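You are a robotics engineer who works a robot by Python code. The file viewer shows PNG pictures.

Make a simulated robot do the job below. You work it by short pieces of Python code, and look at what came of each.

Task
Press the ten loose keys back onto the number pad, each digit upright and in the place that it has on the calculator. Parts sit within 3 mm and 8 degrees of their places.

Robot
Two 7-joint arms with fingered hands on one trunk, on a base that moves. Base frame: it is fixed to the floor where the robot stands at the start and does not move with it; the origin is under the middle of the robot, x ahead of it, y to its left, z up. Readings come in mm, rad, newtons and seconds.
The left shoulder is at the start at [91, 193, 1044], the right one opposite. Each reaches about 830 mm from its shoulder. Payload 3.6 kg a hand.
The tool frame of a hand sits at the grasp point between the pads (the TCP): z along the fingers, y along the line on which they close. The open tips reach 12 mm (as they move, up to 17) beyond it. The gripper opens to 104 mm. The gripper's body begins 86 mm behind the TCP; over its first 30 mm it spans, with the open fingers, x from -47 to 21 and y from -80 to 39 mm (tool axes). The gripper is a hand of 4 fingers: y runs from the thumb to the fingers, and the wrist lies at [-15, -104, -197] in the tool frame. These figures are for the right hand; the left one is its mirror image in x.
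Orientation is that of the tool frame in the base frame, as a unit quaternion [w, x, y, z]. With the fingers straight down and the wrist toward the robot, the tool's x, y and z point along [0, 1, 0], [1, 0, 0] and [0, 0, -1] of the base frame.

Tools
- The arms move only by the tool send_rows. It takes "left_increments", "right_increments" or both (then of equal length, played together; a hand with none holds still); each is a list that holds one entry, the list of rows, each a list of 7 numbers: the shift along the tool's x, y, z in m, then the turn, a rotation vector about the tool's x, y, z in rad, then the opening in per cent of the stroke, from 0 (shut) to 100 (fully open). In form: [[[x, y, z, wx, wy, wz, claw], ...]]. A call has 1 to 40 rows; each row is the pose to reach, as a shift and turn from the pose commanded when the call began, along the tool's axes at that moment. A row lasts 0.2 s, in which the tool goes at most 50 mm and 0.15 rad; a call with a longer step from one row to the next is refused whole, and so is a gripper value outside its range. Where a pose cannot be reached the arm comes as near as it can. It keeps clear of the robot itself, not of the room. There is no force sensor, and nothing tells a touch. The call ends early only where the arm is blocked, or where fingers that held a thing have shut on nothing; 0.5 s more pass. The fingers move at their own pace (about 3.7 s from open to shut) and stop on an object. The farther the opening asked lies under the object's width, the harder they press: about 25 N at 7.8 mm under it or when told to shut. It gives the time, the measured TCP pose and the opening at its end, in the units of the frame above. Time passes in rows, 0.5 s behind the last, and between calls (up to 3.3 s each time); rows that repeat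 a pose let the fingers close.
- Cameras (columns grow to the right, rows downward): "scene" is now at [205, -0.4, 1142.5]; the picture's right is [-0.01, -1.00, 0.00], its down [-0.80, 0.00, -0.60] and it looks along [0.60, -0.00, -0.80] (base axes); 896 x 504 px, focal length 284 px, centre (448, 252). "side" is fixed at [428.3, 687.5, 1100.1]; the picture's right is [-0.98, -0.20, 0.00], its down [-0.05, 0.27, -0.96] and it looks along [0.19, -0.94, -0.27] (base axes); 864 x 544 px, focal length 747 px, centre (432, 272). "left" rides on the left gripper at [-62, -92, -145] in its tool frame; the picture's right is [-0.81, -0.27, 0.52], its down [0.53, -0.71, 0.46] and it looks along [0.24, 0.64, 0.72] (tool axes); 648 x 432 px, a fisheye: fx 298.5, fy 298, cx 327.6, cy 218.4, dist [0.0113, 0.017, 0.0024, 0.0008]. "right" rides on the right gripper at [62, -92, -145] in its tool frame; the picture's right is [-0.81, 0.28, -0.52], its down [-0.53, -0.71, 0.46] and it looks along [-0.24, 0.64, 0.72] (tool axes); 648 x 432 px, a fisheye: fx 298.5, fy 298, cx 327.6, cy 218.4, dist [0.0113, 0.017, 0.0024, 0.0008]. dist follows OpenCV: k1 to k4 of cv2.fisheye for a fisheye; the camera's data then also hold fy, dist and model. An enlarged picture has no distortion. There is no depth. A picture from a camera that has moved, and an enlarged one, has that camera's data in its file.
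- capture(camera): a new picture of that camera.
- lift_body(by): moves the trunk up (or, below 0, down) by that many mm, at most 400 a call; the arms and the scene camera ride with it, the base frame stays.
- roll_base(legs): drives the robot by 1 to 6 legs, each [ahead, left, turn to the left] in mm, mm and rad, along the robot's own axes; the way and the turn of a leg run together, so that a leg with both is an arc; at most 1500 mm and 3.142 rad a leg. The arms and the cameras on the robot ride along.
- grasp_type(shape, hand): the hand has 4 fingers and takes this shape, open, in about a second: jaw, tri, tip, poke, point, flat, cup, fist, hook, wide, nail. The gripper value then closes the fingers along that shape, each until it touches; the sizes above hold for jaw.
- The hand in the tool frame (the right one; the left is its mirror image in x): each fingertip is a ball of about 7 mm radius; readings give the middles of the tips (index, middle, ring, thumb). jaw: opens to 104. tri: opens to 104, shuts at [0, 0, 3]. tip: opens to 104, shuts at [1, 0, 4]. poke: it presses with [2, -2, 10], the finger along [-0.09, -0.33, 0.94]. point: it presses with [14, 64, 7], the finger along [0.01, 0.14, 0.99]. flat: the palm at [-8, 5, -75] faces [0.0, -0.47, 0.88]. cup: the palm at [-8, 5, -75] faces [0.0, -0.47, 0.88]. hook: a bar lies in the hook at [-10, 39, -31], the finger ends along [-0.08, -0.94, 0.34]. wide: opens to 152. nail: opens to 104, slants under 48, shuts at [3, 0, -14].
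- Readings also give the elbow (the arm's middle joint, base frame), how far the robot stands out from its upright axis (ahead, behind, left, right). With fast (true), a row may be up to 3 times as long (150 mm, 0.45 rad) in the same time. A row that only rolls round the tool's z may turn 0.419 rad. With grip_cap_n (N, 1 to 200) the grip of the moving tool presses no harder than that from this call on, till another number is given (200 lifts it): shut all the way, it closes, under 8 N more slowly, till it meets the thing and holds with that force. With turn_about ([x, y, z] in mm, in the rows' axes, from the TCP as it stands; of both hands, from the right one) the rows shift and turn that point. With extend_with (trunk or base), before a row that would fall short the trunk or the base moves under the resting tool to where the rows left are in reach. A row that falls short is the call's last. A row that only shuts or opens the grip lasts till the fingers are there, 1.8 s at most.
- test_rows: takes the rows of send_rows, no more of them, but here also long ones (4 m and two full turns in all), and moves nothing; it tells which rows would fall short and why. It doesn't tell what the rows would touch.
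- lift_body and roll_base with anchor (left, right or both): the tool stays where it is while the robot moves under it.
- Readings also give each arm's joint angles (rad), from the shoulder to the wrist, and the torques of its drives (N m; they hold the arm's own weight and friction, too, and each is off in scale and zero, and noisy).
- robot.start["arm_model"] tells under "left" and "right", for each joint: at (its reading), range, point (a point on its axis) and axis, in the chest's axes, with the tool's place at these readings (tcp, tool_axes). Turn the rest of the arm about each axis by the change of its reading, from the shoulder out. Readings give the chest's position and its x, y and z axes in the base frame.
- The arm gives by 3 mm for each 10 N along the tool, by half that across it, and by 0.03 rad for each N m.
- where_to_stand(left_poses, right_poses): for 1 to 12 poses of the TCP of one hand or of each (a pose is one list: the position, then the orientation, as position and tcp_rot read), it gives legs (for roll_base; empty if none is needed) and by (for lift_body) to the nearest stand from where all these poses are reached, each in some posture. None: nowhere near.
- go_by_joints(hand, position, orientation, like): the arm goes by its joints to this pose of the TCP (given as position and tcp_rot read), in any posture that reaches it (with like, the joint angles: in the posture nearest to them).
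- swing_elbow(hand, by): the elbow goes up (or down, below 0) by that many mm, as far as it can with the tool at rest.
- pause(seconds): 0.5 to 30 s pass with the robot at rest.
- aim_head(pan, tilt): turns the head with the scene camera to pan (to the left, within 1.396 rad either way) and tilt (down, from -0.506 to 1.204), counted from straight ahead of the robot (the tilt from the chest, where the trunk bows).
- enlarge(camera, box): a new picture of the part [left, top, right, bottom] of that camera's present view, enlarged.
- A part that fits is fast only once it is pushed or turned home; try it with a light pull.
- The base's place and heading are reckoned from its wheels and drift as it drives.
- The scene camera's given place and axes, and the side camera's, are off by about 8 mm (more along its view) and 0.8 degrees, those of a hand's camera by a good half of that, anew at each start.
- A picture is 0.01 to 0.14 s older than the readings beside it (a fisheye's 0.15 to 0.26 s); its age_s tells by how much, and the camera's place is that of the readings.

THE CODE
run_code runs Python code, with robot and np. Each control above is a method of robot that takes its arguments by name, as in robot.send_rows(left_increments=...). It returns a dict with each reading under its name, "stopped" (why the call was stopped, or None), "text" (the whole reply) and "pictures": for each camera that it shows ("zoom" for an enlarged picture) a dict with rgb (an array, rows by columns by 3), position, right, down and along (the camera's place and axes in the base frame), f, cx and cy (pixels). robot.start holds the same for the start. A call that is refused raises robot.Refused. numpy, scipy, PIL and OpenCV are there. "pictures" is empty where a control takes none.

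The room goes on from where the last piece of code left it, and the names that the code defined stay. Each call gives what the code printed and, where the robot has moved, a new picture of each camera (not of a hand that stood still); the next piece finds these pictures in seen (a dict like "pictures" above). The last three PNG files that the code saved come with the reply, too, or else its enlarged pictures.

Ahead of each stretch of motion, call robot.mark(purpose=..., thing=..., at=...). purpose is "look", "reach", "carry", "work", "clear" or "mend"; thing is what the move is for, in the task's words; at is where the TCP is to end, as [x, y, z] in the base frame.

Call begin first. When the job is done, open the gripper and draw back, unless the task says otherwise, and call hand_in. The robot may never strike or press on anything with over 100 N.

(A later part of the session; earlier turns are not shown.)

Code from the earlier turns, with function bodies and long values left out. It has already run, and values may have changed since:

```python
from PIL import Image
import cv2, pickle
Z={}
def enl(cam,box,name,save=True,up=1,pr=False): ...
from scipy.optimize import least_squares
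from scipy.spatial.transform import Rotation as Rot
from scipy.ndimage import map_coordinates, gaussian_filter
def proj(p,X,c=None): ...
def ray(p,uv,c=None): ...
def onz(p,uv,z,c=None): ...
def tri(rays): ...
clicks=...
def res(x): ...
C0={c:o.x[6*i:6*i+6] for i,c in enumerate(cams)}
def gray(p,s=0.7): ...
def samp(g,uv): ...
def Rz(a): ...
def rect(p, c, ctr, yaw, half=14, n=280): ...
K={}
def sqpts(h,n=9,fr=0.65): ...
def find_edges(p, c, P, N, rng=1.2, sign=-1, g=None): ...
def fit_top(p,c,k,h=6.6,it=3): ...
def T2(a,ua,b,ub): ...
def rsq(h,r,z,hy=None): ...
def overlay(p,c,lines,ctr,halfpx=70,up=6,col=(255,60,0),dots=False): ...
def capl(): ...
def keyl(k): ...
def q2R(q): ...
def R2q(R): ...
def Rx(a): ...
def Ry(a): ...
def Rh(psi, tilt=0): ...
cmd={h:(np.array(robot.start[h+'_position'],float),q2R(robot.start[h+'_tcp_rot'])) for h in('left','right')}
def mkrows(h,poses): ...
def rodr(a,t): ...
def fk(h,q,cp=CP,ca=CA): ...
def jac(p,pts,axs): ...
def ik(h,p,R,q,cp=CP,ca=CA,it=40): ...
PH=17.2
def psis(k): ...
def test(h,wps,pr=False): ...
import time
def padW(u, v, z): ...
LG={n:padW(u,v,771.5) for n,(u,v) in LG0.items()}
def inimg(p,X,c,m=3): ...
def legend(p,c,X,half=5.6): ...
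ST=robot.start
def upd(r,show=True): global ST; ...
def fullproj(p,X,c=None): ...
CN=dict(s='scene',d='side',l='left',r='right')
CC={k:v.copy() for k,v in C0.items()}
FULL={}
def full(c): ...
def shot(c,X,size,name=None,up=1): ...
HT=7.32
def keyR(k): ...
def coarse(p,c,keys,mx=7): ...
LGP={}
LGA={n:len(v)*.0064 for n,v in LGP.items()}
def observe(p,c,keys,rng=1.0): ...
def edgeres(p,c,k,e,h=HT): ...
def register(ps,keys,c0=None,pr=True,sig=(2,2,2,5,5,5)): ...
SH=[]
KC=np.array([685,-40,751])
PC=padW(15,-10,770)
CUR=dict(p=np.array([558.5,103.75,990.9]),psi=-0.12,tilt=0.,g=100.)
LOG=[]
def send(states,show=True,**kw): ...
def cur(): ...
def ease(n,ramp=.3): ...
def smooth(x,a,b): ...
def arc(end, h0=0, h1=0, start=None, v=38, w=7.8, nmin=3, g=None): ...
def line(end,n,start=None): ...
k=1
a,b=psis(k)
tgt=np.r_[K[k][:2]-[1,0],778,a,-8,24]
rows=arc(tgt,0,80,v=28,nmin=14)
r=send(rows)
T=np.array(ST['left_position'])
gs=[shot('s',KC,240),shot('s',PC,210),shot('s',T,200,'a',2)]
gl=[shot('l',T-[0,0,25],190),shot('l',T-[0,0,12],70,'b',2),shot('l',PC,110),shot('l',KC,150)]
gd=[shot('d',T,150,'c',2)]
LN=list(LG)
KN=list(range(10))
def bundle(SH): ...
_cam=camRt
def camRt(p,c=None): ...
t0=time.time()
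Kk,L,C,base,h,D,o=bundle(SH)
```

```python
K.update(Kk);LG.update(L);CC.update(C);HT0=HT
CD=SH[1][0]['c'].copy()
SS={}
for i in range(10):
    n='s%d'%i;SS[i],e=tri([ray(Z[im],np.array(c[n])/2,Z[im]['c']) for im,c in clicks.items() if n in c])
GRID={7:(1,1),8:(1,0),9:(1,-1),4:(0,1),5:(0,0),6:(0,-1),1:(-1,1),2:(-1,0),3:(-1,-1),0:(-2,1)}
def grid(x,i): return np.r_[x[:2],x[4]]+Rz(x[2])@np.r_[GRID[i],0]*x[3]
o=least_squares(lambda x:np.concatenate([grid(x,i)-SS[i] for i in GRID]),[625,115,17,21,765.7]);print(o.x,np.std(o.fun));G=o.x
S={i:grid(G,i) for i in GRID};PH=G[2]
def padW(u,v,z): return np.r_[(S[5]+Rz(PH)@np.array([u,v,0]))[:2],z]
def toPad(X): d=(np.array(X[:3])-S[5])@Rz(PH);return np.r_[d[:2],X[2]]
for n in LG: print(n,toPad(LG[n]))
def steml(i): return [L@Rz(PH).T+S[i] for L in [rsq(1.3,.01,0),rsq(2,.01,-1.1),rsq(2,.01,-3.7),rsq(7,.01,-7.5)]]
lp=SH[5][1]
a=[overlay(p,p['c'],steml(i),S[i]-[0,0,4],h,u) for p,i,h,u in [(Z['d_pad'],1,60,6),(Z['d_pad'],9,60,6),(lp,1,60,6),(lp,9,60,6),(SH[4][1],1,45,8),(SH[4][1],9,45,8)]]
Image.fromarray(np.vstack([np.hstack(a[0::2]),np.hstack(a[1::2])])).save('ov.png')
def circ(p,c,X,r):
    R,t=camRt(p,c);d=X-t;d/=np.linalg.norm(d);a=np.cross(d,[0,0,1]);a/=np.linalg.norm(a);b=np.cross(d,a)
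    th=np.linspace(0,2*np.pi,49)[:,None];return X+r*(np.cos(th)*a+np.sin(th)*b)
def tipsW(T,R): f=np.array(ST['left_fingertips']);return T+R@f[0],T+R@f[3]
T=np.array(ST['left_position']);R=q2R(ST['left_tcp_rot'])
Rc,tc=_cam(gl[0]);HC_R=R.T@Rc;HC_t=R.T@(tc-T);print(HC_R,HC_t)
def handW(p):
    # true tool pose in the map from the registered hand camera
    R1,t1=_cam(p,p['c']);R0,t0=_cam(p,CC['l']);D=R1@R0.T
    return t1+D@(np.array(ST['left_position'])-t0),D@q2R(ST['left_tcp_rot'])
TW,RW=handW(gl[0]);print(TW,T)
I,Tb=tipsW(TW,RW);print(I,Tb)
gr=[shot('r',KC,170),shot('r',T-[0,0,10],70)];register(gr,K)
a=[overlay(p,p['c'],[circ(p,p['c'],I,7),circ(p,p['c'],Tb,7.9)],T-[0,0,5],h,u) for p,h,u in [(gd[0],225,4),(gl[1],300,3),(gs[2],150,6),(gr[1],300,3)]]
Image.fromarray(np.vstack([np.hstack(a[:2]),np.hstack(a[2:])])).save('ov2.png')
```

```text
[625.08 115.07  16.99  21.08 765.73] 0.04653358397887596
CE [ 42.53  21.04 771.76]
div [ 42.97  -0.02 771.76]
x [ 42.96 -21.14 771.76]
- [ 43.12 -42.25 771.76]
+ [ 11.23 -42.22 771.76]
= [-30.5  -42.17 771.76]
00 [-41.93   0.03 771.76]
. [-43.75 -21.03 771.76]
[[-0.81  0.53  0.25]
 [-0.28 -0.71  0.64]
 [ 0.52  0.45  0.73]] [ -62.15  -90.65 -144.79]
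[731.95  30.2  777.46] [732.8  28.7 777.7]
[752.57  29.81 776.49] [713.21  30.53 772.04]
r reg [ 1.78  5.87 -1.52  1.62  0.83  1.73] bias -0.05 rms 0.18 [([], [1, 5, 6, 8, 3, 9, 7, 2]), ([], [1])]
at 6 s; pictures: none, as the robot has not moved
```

View /workdir/runs/start0/ov.png

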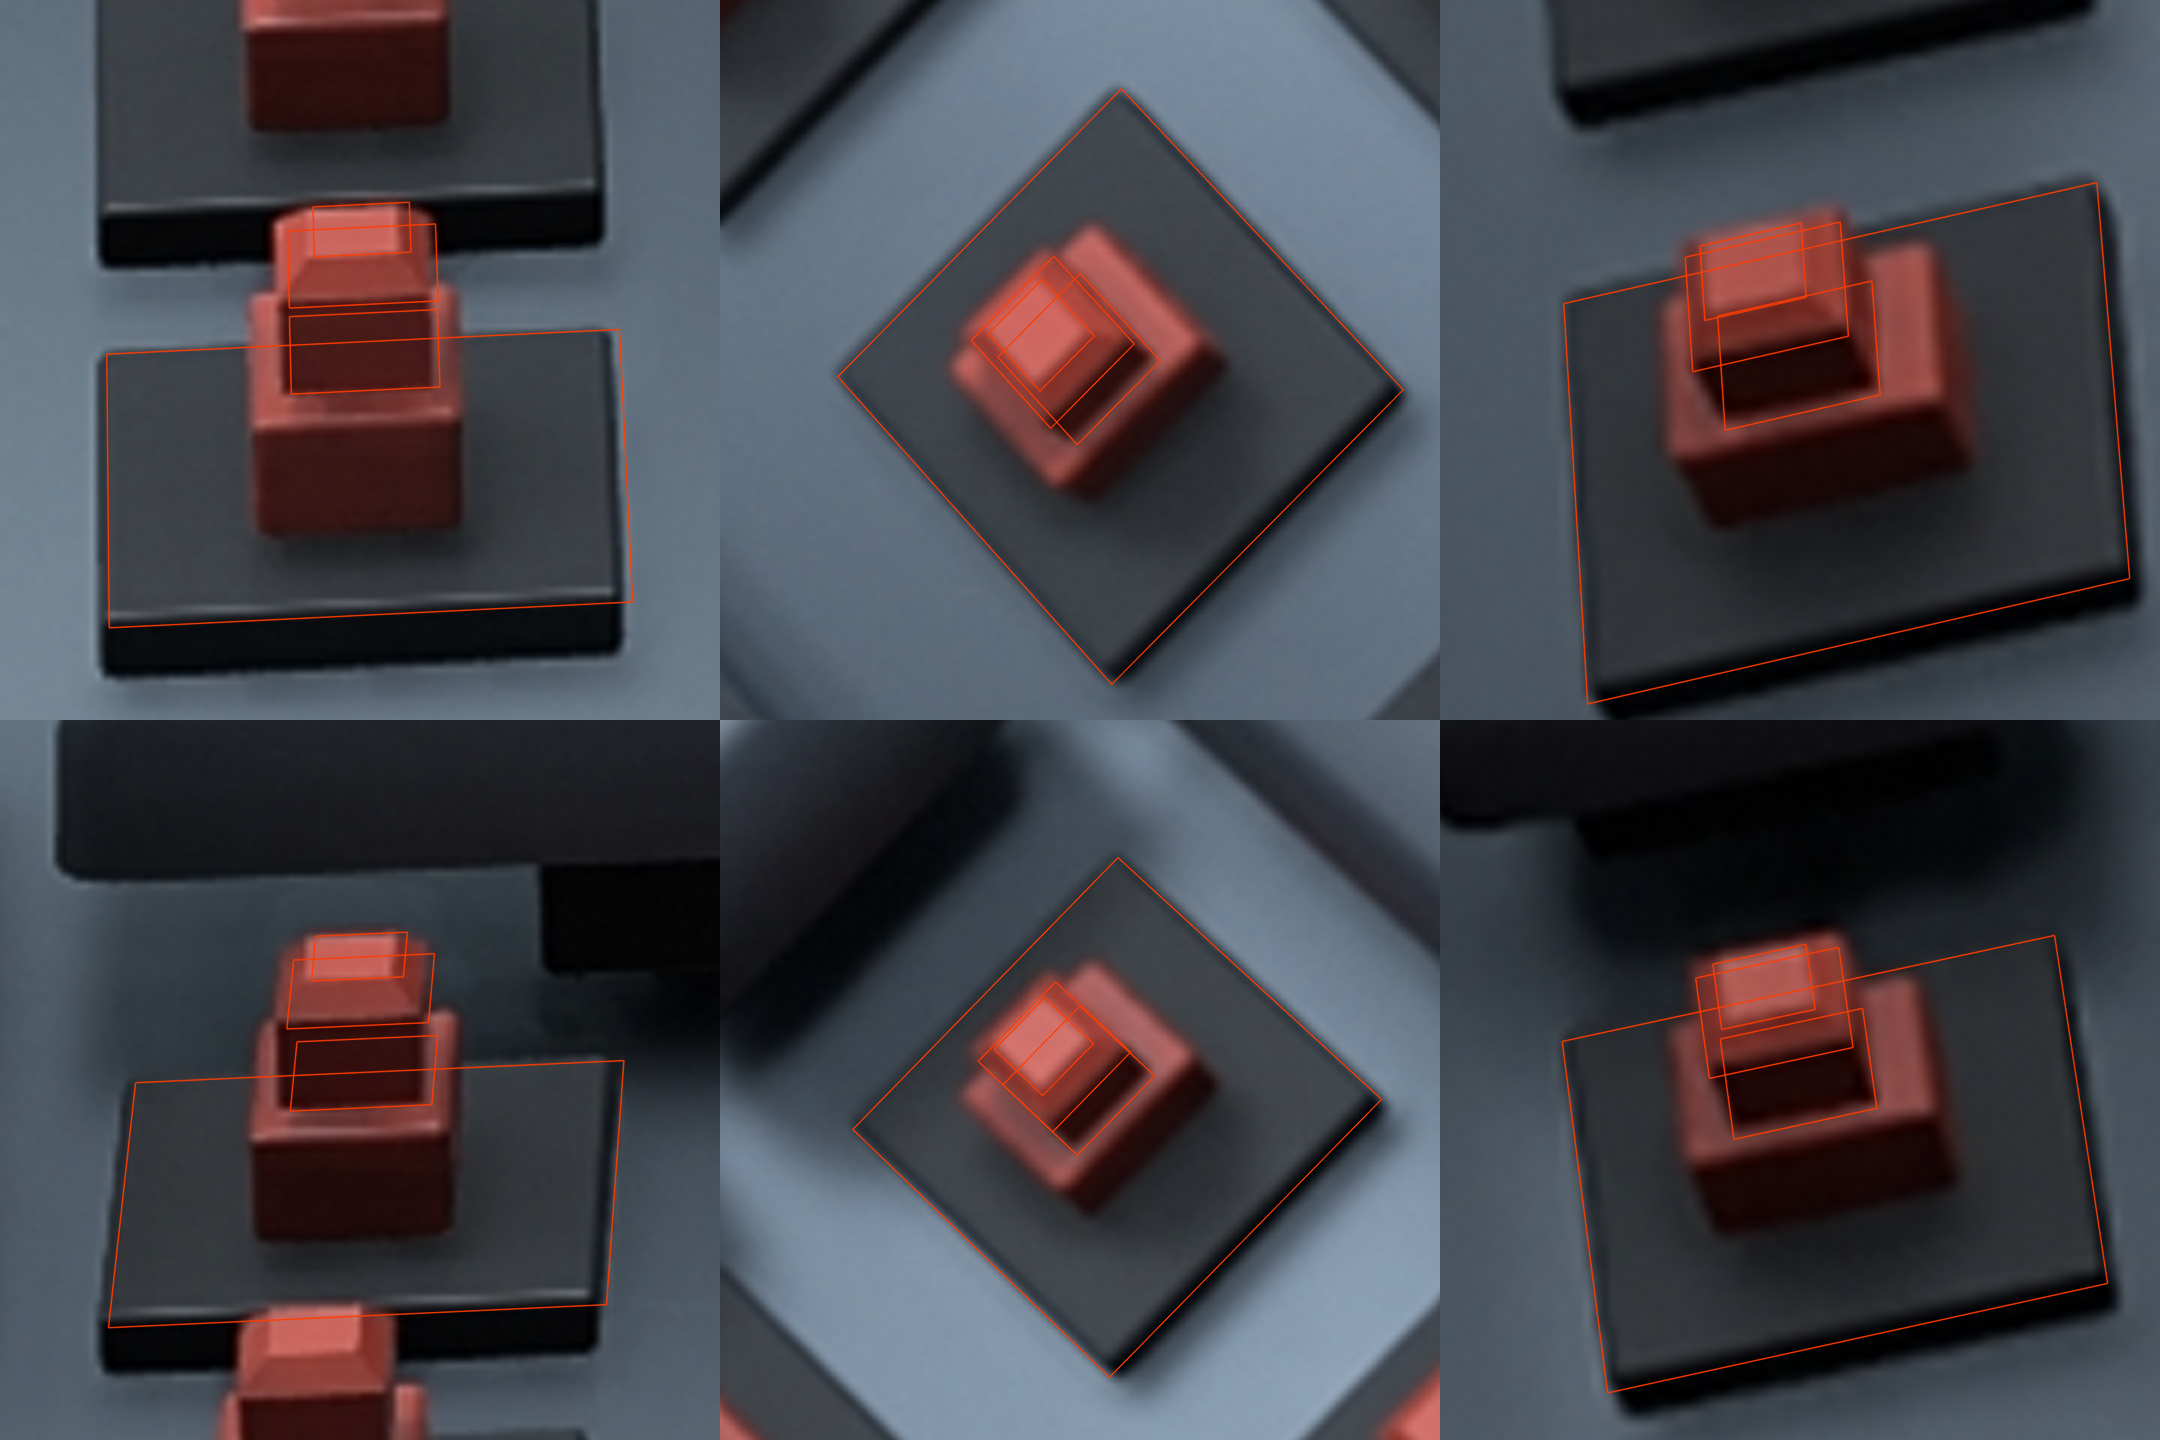

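View /workdir/runs/start0/ov2.png

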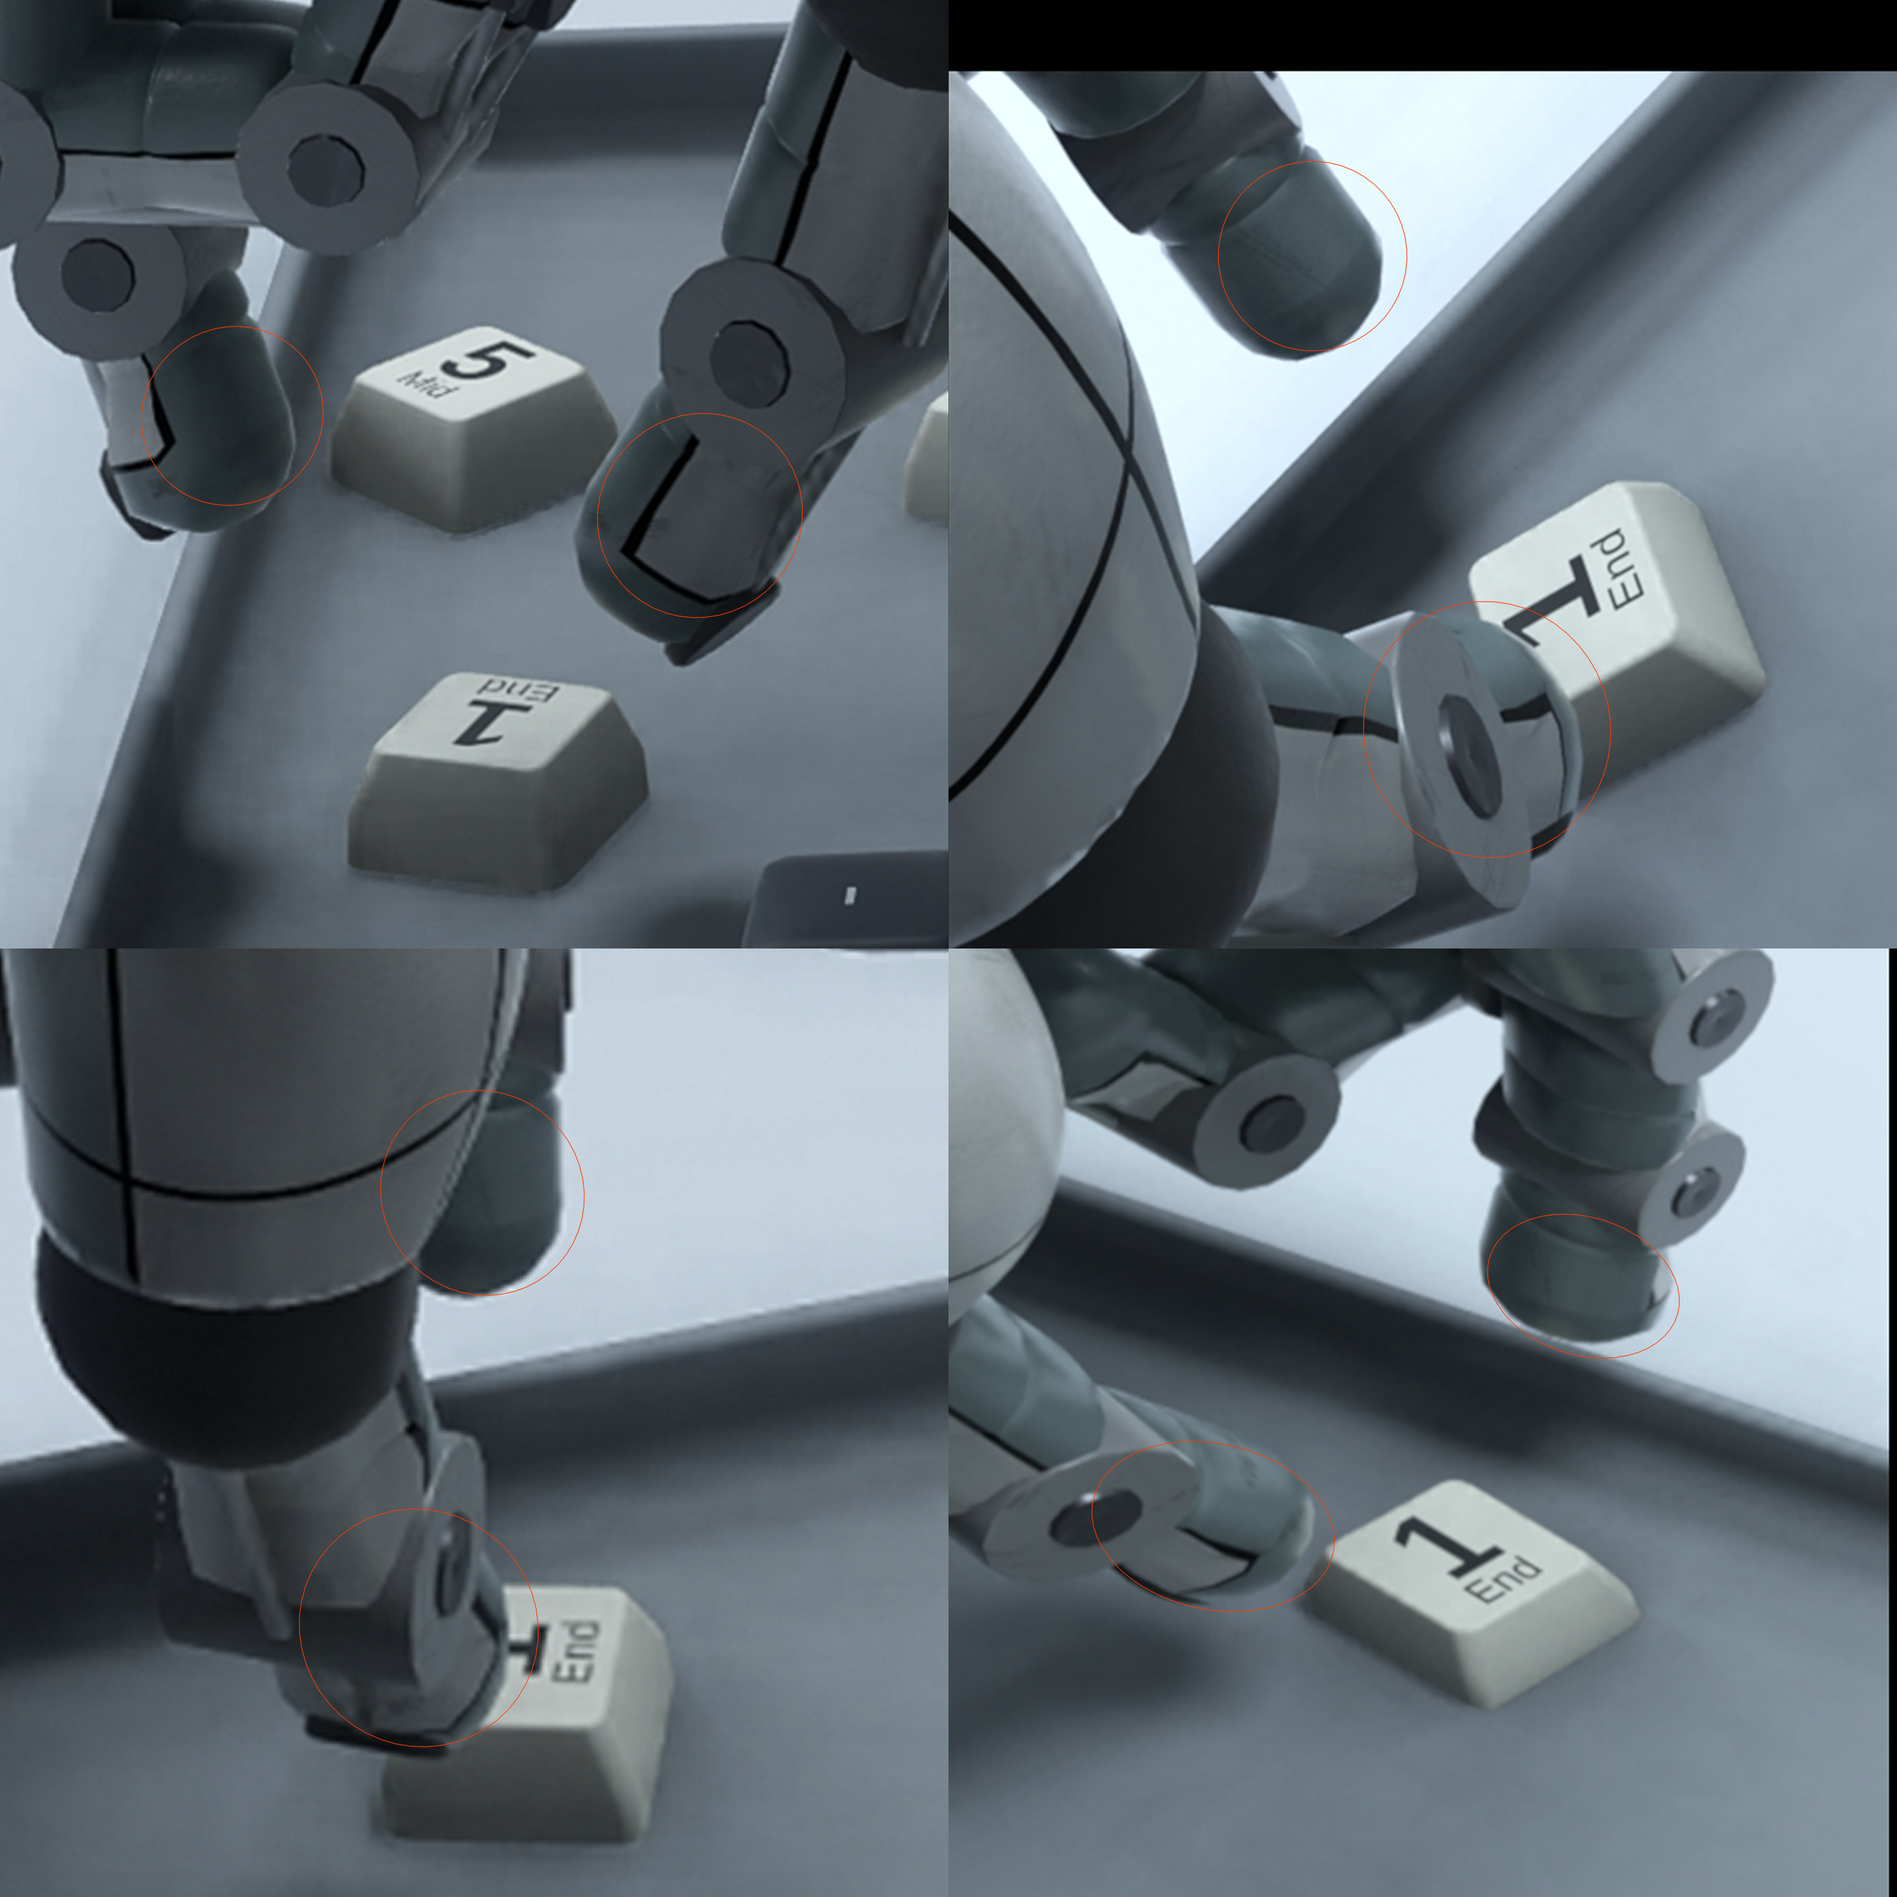

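```python
sil=[(gd[0],0,[(667,560),(664,595),(645,628),(620,646),(590,653),(560,650),(520,635)]),(gd[0],1,[(936,655),(941,700),(965,728),(1000,750),(1020,758),(947,618)]),
(gl[1],0,[(548,240),(544,290),(505,340),(440,365),(385,355),(345,322),(535,205)]),(gl[1],1,[(690,697),(740,735),(785,800),(802,860),(797,920)]),
(gs[2],0,[(971,395),(960,425),(935,443),(910,447),(885,440)]),(gs[2],1,[(936,670),(930,700),(910,725)])]
def r(x):
    out=[]
    for p,j,pts in sil:
        for uv in pts:
            t,d=ray(p,np.array(uv)/2,p['c']);out.append(np.linalg.norm(np.cross([I,Tb][j]+x[3*j:3*j+3]-t,d))-x[6+j])
    return np.array(out)
o=least_squares(r,[0,0,0,0,0,0,7,7.8]);print(o.x,o.fun)
o2=least_squares(lambda x:r(np.r_[x[:3],x]),[0,0,0,7,7.8]);print(o2.x,o2.fun)
Ic=I+o.x[:3];Tc=Tb+o.x[3:6]
def onplane(p,uv,X,n):
    t,d=ray(p,np.array(uv)/2,p['c']);return t+d*((X-t)@n)/(d@n)
nx=RW[:,0]
for off in(0,3,4):
    print(off,'index nail',onplane(gd[0],(532,660),Ic+nx*off,nx)-Ic,onplane(gd[0],(487,595),Ic+nx*off,nx)-Ic,'thumb nail',onplane(gd[0],(1032,779),Tc+nx*off,nx)-Tc,onplane(gd[0],(1120,720),Tc+nx*off,nx)-Tc)
z1=shot('d',T-[0,0,8],70,'a',2);z2=shot('r',T-[0,0,5],50,'b',2)
```

```text
[ 1.65  2.34 -1.45 -0.26  2.99 -0.13  7.    8.61] [-0.03  0.14  0.26  0.21  0.   -0.17  0.21  0.07  0.34 -0.05 -0.2  -0.05 -0.19 -0.35 -0.12 -0.16 -0.03  0.06 -0.01 -0.63  0.19 -0.21 -0.33 -0.2  -0.12  0.42
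  0.5   0.22 -0.07 -0.44  0.12  0.36  0.3 ]
[ 1.26  2.28 -1.54  6.8   7.64] [-0.21 -0.05  0.11  0.16  0.07  0.04  0.6   0.06  0.04 -0.39 -0.36 -0.03  0.21 -0.31 -0.19 -0.3  -0.13  0.08  0.15 -0.48 -0.07 -0.58 -0.51 -0.01  0.52  0.56
  0.51  0.13 -0.19 -0.53  0.05  0.42  0.64]
0 index nail [ 5.08 -0.15 -8.87] [ 8.79 -0.25 -3.36] thumb nail [  1.62  -0.06 -11.45] [-6.49  0.18 -5.2 ]
3 index nail [ 3.54  2.89 -7.3 ] [ 7.24  2.79 -1.81] thumb nail [ 0.3   2.98 -9.86] [-7.78  3.22 -3.64]
4 index nail [ 3.03  3.91 -6.78] [ 6.72  3.81 -1.3 ] thumb nail [-0.14  4.   -9.32] [-8.21  4.23 -3.12]
at 6 s; pictures: a.png, b.png
```

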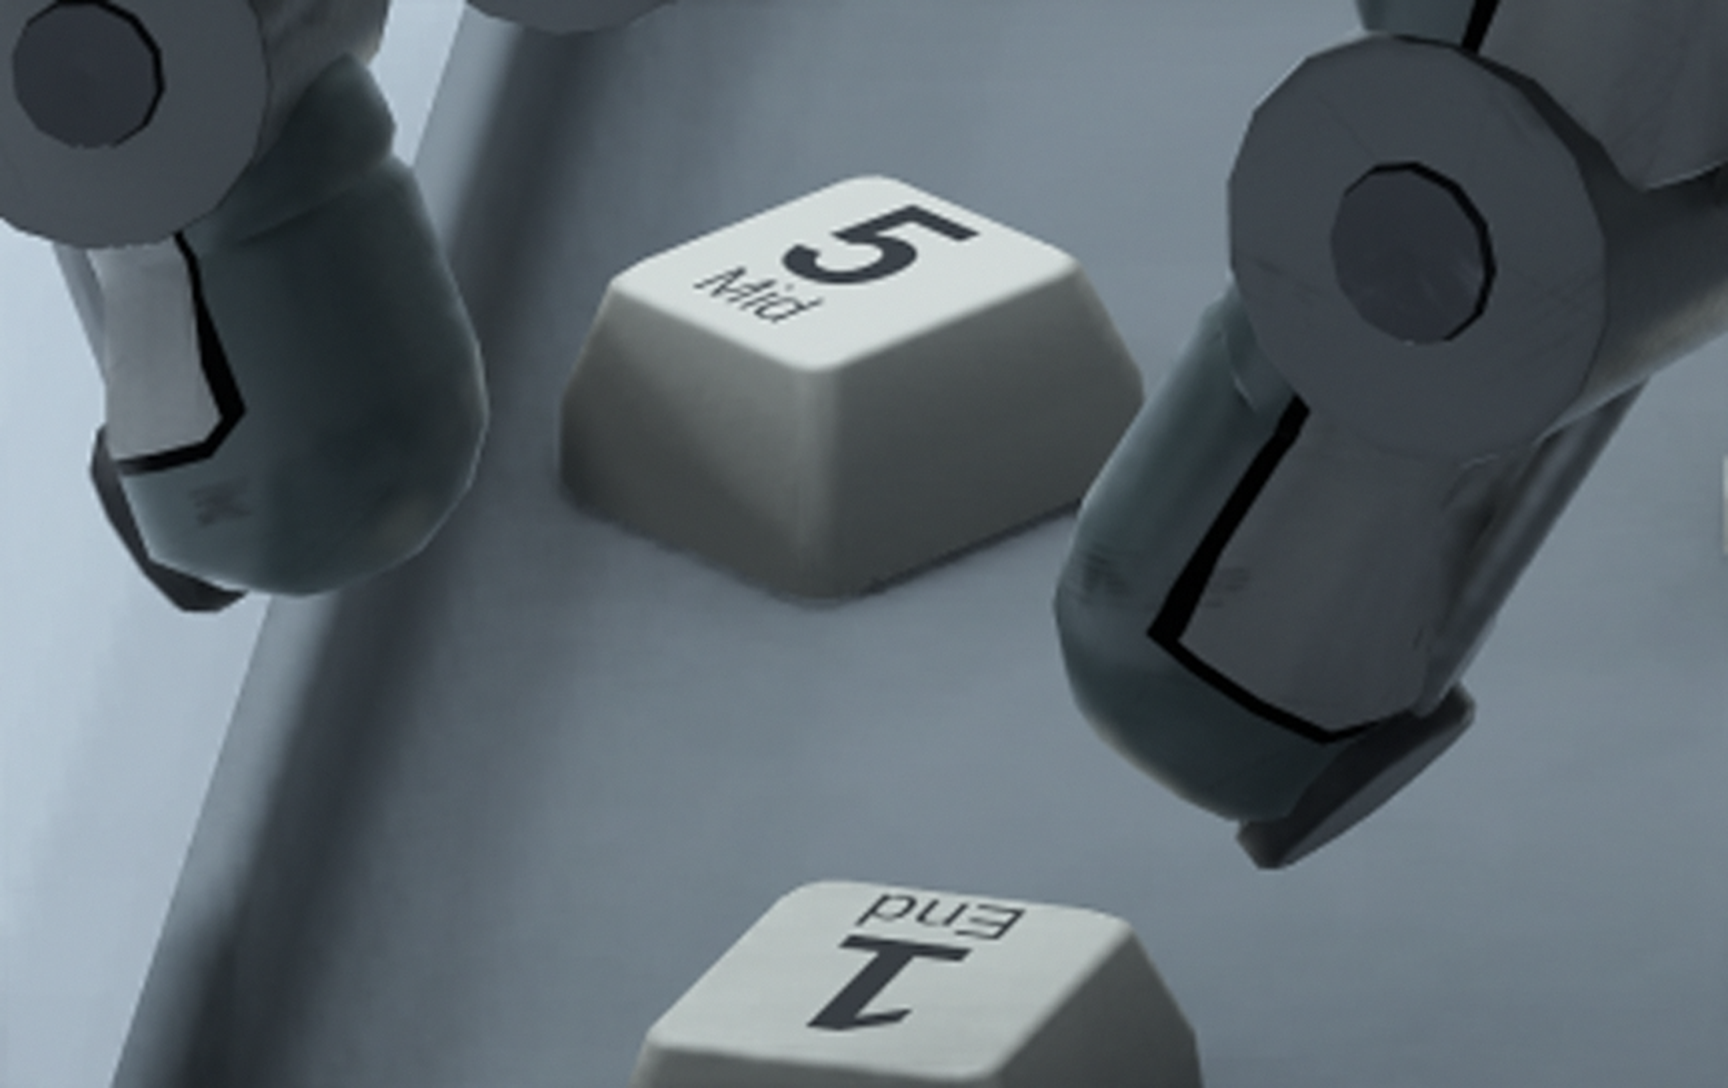

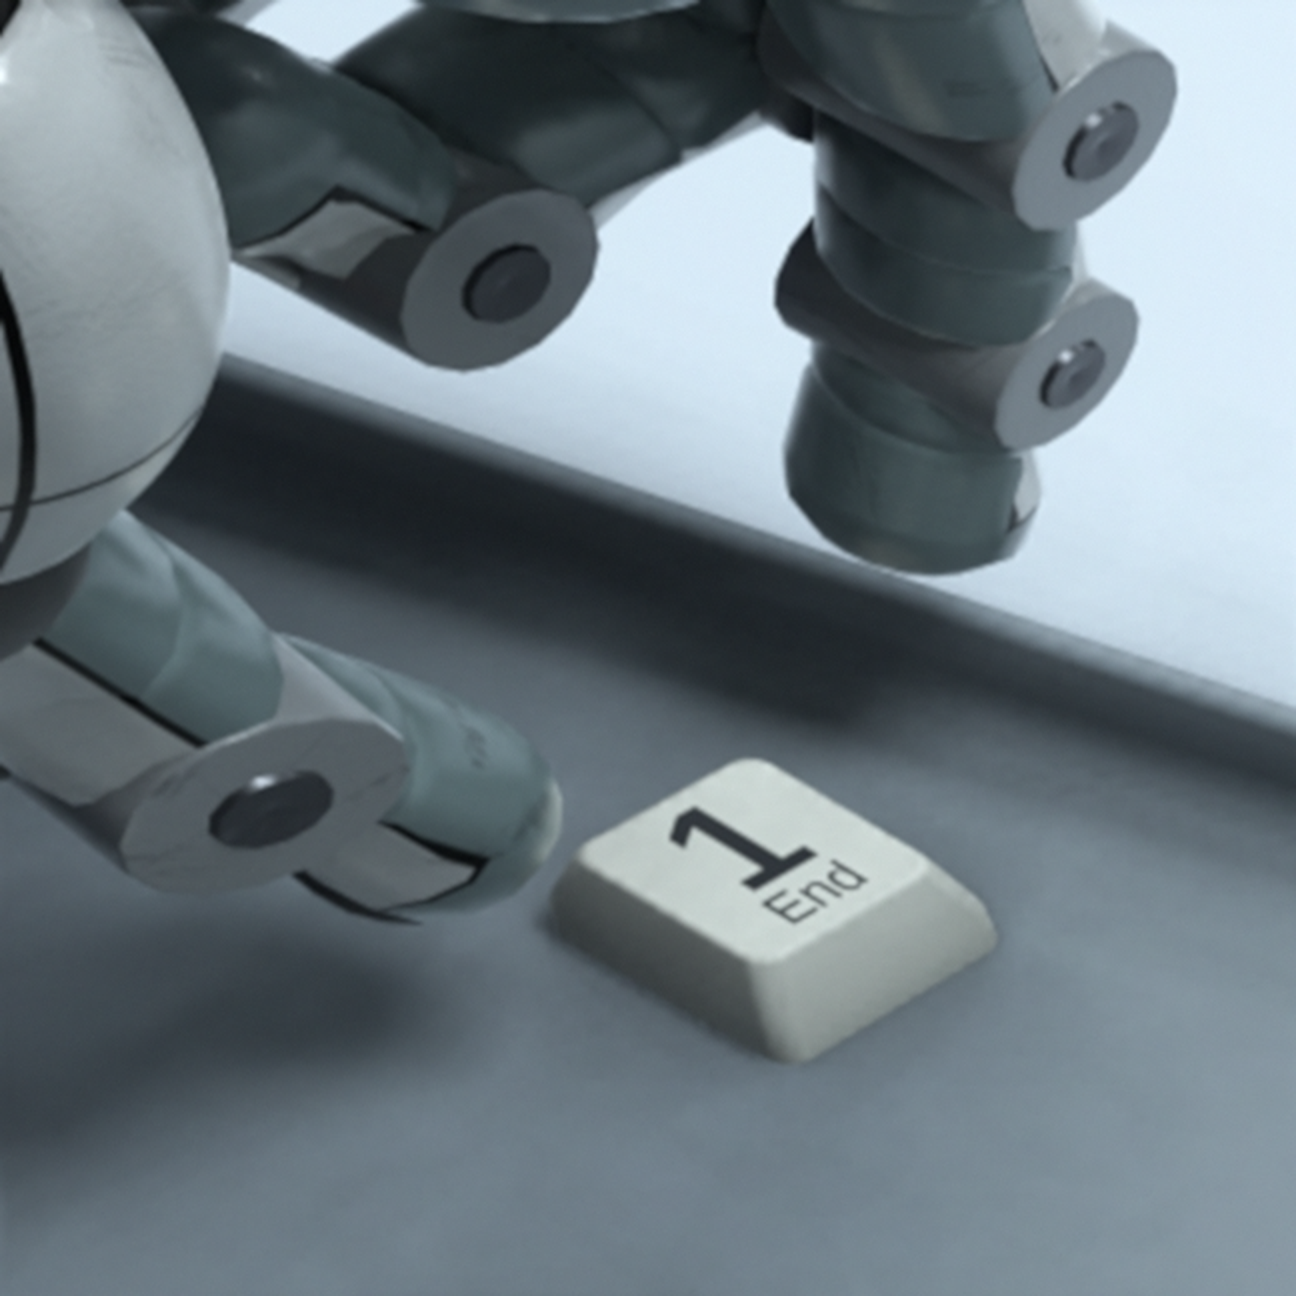

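```python
for i in S: S[i]=S[i]+Rz(PH)@np.array([.12,.02,.15])
TOFF=RW.T@np.array([1.3,2.2,-1.5])   # tool-frame correction of the hand camera's view of the tips
ON=dict(K)   # keys at rest, usable as landmarks
def lookL(extra=None,pr=True,name=None):
    global TW,RW,GL
    T=np.array(ST['left_position']);R=q2R(ST['left_tcp_rot'])
    GL=[shot('l',T+R@np.array([-20,-10,20]),170),shot('l',T+R@np.array([0,0,8]),66,name,2),shot('l',T+R@np.array([-35,-25,15]),90),shot('l',T+R@np.array([-35,35,15]),90)]
    for X,s in (extra or []): GL.append(shot('l',X,s))
    register(GL,ON,pr=pr);TW,RW=handW(GL[0]);TW=TW+RW@TOFF
    er=np.degrees(Rot.from_matrix(RW@cmd['left'][1].T).as_rotvec())
    if pr: print('tool in map',TW,'minus cmd',TW-CUR['p'],'minus read',TW-T,'rot',er)
    HE.append((cur(),T,R,_cam(GL[0]),_cam(GL[0],GL[0]['c']),TW.copy()))
    return GL
HE=[(cur(),T,R,_cam(gl[0]),_cam(gl[0],gl[0]['c']),TW+RW@TOFF)]
OFF=TW+RW@TOFF-CUR['p'];print(OFF)
FI=np.array([0.2,15.0,4.0]);FT=np.array([-0.2,-14.0,2.9])
def grasp_pose(k,psi,tilt,zi,along):
    R=Rh(psi,tilt);mid=K[k][:3]+Rz(psi)@np.array([along,0,0])
    T=mid-R@(FI+FT)/2;T[2]=K[k][2]+zi-(R@FI)[2];return T
a,b=psis(1)
GT=grasp_pose(1,a,-10,3.7,-1.15);print(GT)
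r=send(arc(np.r_[GT-OFF,a,-10,20.5],0,10,v=12))
lookL()
def tipview(views,name='ov',lines=[],ctr=None,half=26,px=900):
    I,Tb=tipsW(TW,RW);ims=[];ctr=(I+Tb)/2-[0,0,4] if ctr is None else ctr
    for p in views:
        R_,t_=camRt(p,p['c']);h=half*p['f']/((ctr-t_)@R_[:,2])
        ims.append(cv2.resize(overlay(p,p['c'],[circ(p,p['c'],I,6.9),circ(p,p['c'],Tb,7.8)]+lines,ctr,h,px/2/h),(px,px)))
    Image.fromarray(np.hstack(ims)).save(name+'.png')
def side(X,size=100):
    p=shot('d',X,size);p['c']=CD;return p
I,Tb=tipsW(TW,RW);print('tips rel key',(I-K[1][:3])@Rz(a),(Tb-K[1][:3])@Rz(a))
tipview([side(TW),GL[1]])
```

```text
[-0.01  2.64 -2.04]
[730.07  29.07 756.7 ]
t 7.2 stopped None pos [729.0, 28.1, 759.4] gap 22.1 tips [0.2, 18.4, 4.9] [-0.8, -17.4, 3.2] chest [179.9, -70.6, 1055.8]
  rows 5 cmd [730.07  26.42 758.73  -2.11 -10.    20.5 ] err [-1.07  1.68  0.67] [ 0.11  0.18 -0.08]
l reg [-5.07  1.61  3.78 -8.72 -0.37  6.79] bias 0.13 rms 0.38 [(['-'], [1, 5, 6, 8, 3]), ([], [1]), ([], [1, 8, 3]), ([], [1, 5])]
tool in map [730.2   30.79 757.9 ] minus cmd [ 0.13  4.37 -0.83] minus read [ 1.2   2.69 -1.5 ] rot [0.05 0.17 0.09]
tips rel key [16.8   1.96  4.55] [-18.77   0.91   0.11]
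at 7 s; pictures: scene, left, side, ov.png
```

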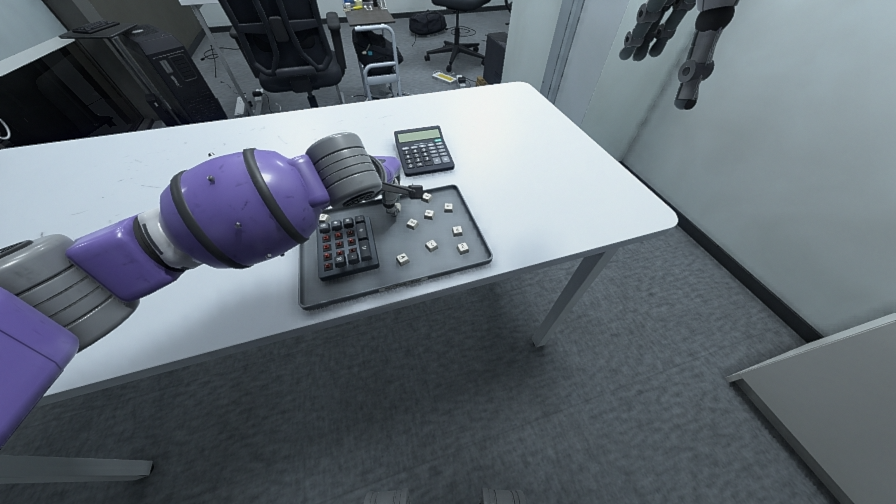

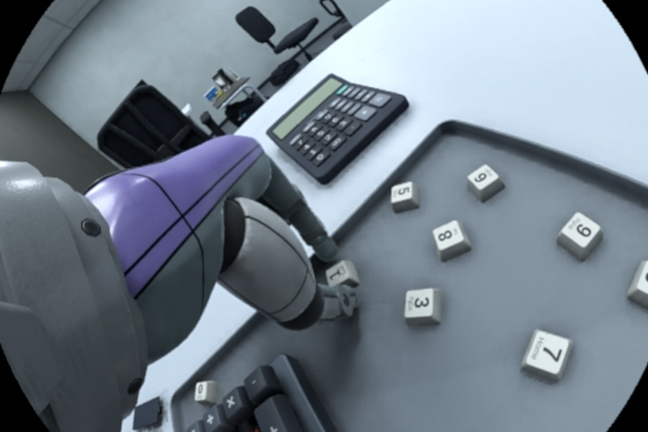

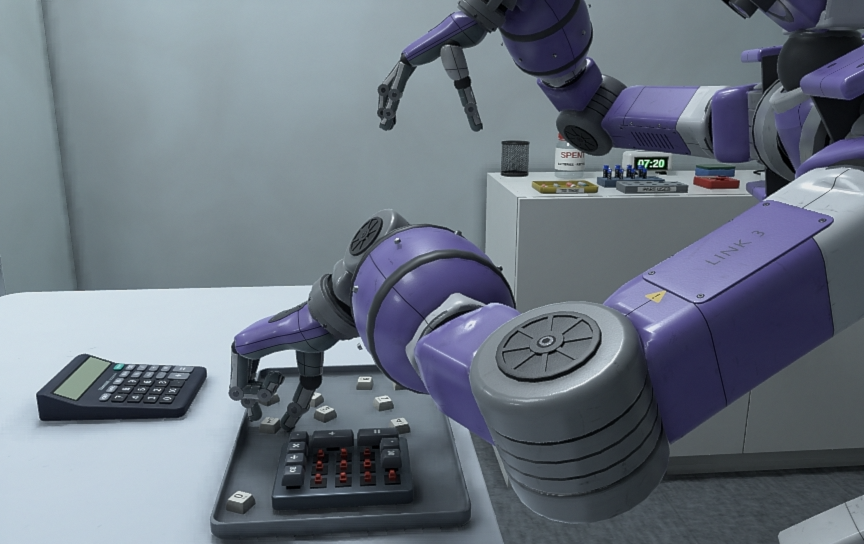

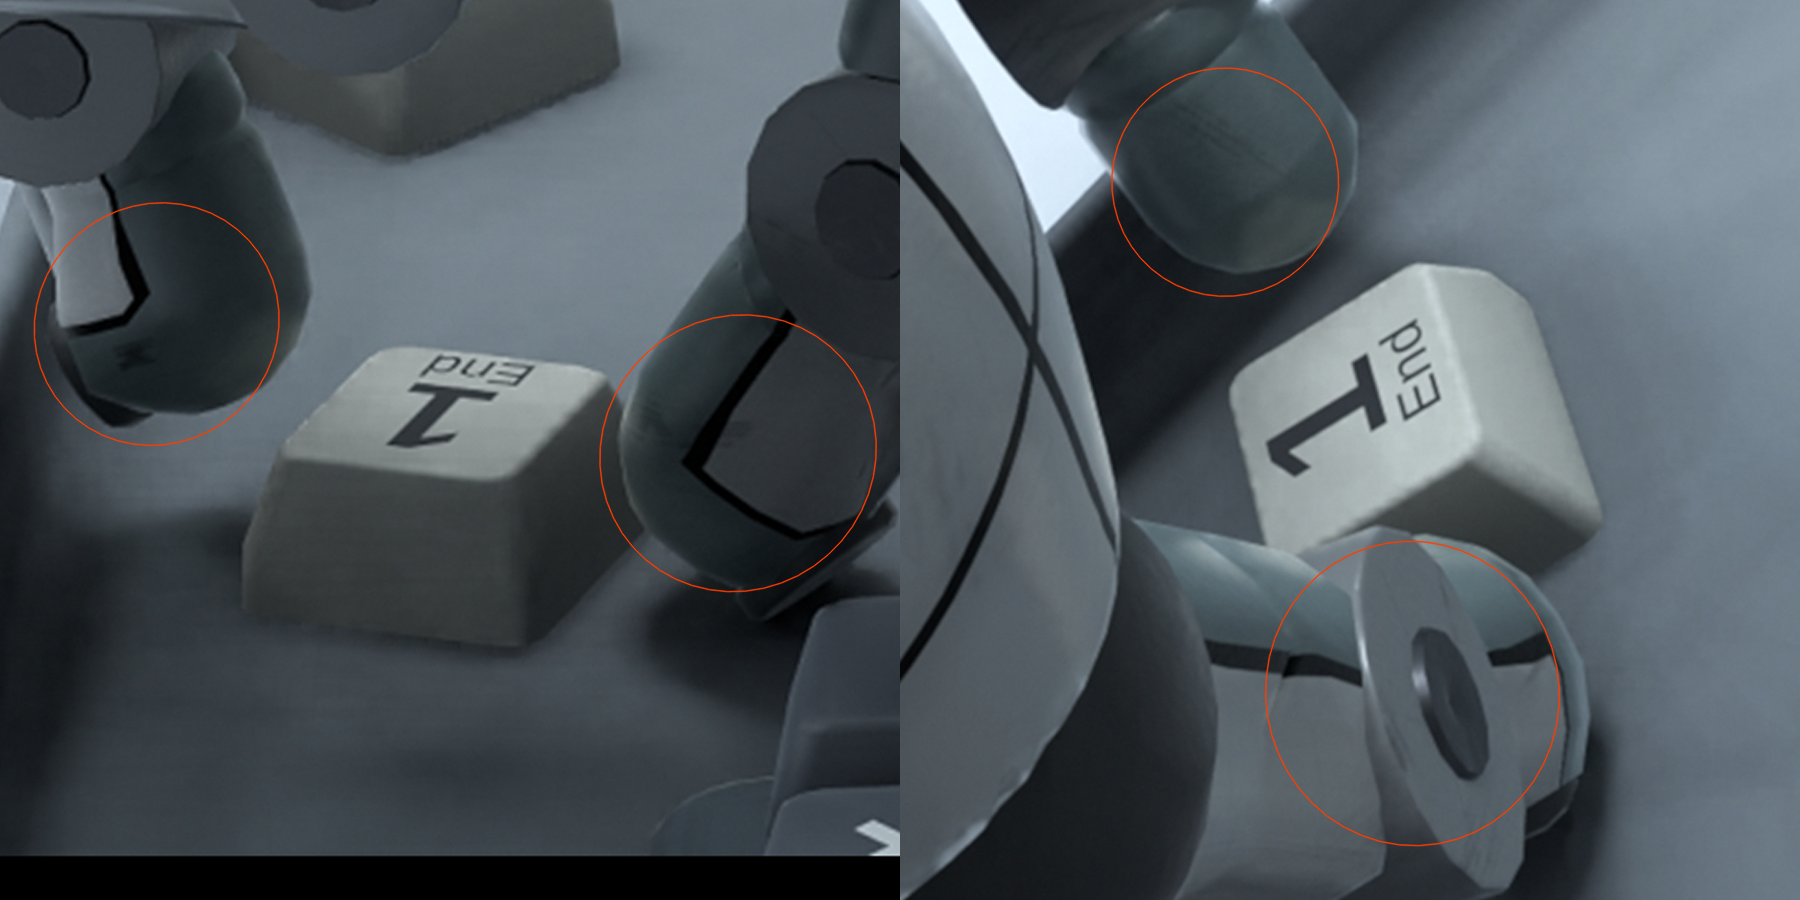

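```python
_,T0_,R0_,_,(R1,t1),TW0=HE[0]
R00,_=_cam(gl[0],CC['l']);RW0=R1@R00.T@R0_
HE_R=R1.T@RW0;HE_t=R1.T@(TW0-t1)
TOFF=np.zeros(3)
def handW(p):
    R1,t1=_cam(p,p['c']);return t1+R1@HE_t,R1@HE_R
TW,RW=handW(GL[0]);print(TW,TW-CUR['p'],TW-ST['left_position'])
I,Tb=tipsW(TW,RW);print('tips rel key',(I-K[1][:3])@Rz(a),(Tb-K[1][:3])@Rz(a))
rr=robot.capture(camera='left');print({k:v for k,v in rr.items() if k!='pictures'})
for e in HE:
    Rc,tc=e[3];print('cam-derived tcp minus cmd',tc-Rh(e[0][3],e[0][4])@np.array([-62,-92,-145])-e[0][:3])
tipview([side(TW),GL[1]])
```

```text
[729.78  28.44 757.78] [-0.29  2.02 -0.95] [ 0.78  0.34 -1.62]
tips rel key [16.47 -0.45  4.46] [-19.09  -1.42  -0.03]
{'stopped': None, 'text': 'taken', 'taken': ''}
cam-derived tcp minus cmd [ 1.   -1.14 -0.18]
cam-derived tcp minus cmd [-0.19 -0.42  0.74]
at 7 s; pictures: ov.png
```

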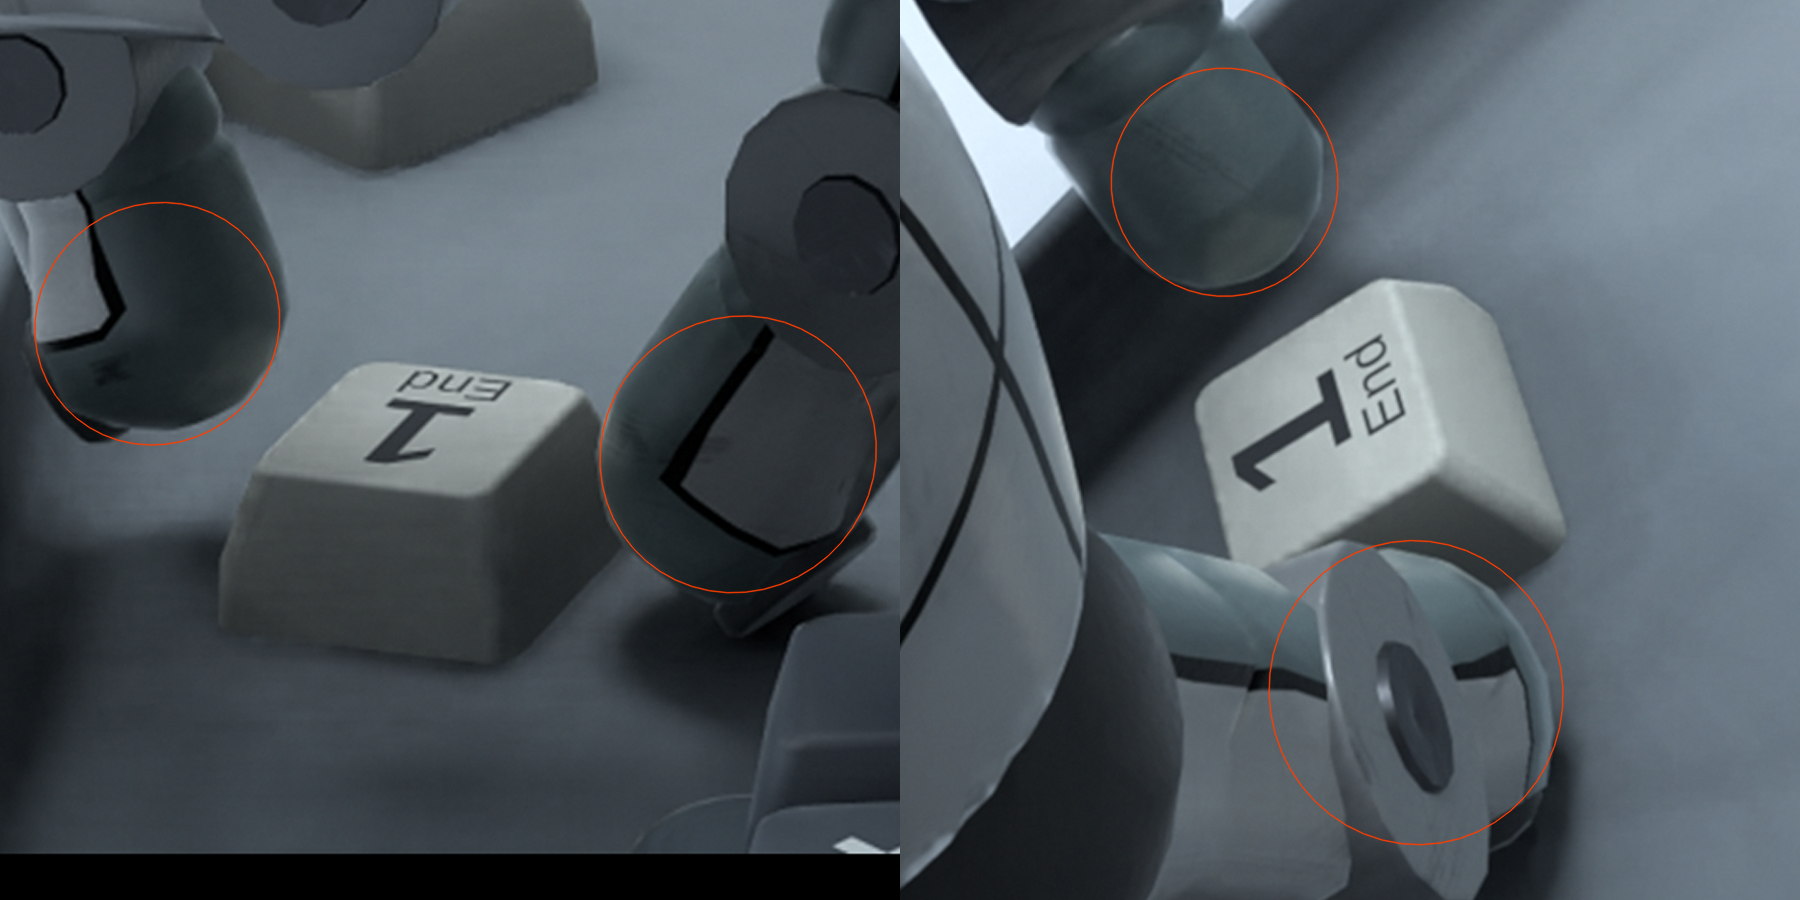

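```python
s=cur();s[:3]+=[0.2,0.6,-0.9];s1=s.copy();s1[5]=0
r=send([s1,s1],grip_cap_n=4)
ON.pop(1)
lookL()
def fit_key(views,k,dof=6,pr=True,rngs=(1.5,1.0,.7),sig=(3,3,3,8,8,8),thr=110):
    k=np.r_[k,0,0][:6].astype(float);k0=k.copy();P,N=sqpts(HT,13,.72)
    for rng in rngs:
        E=[]
        for p in views:
            R=keyR(k);PW=P@R.T+k[:3];NW=N@R.T
            uv,st=find_edges(p,p['c'],PW,NW,rng);ins=samp(gray(p),proj(p,PW-NW*.7,p['c']))
            top=np.percentile(ins,80)
            m=(st>2.5)&(ins>max(thr*.6,top*.8));E.append((uv[m],P[m],N[m]))
        def r(x):
            out=[(x[:6]-k0)/np.array(sig),x[6:]/.25]
            for p,e,b in zip(views,E,x[6:]):
                if len(e[0]): out.append((edgeres(p,p['c'],x[:6],e)-b)/.6)
            return np.concatenate(out)
        o=least_squares(r,np.r_[k,np.zeros(len(views))],loss='cauchy' if rng<1.2 else 'soft_l1',f_scale=1.);k=o.x[:6]
    if pr: print('key',k,'n',[len(e[0]) for e in E],'med res %.2f'%(np.median(np.abs(o.fun[6+len(views):]))*.6))
    return k
def keyl(k): return [L@keyR(k).T+k[:3] for L in [rsq(7.3,1.3,0),rsq(9.1,1.4,-9.5)]]
pd_=side(TW)
gr=[shot('r',KC,170),shot('r',TW-[0,0,8],60)];register(gr,ON)
kk=fit_key([GL[1],pd_,gr[1]],K[1]);print(K[1])
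I,Tb=tipsW(TW,RW);print('tips rel key',(I-kk[:3])@Rz(a),(Tb-kk[:3])@Rz(a))
tipview([pd_,GL[1]],lines=keyl(kk))
```

```text
t 8.1 stopped None pos [728.9, 27.9, 759.0] gap 9.8 tips [-1.4, 12.5, 4.7] [-0.4, -14.6, 3.4] chest [179.9, -70.6, 1055.8]
  rows 2 cmd [730.27  27.02 757.83  -2.11 -10.     0.  ] err [-1.37  0.88  1.17] [ 0.11  0.18 -0.08]
l reg [-4.74  2.25  4.03 -9.1  -0.17  7.82] bias 0.15 rms 0.19 [(['-'], [5, 6, 8, 3]), ([], []), ([], [8, 3]), ([], [5])]
tool in map [729.38  28.37 756.63] minus cmd [-0.89  1.34 -1.2 ] minus read [ 0.48  0.47 -2.37] rot [-0.02  0.12 -0.1 ]
r reg [ 2.18  6.14 -1.15  2.01  0.01  2.12] bias -0.06 rms 0.19 [([], [5, 6, 8, 3, 9, 7, 2]), ([], [3])]
key [731.89  29.03 751.65  87.47  -0.38   0.45] n [16, 29, 20] med res 0.19
[732.31  28.98 751.66  87.89]
tips rel key [10.64 -2.18  2.5 ] [-16.28  -1.14  -0.87]
at 8 s; pictures: scene, left, side, ov.png
```

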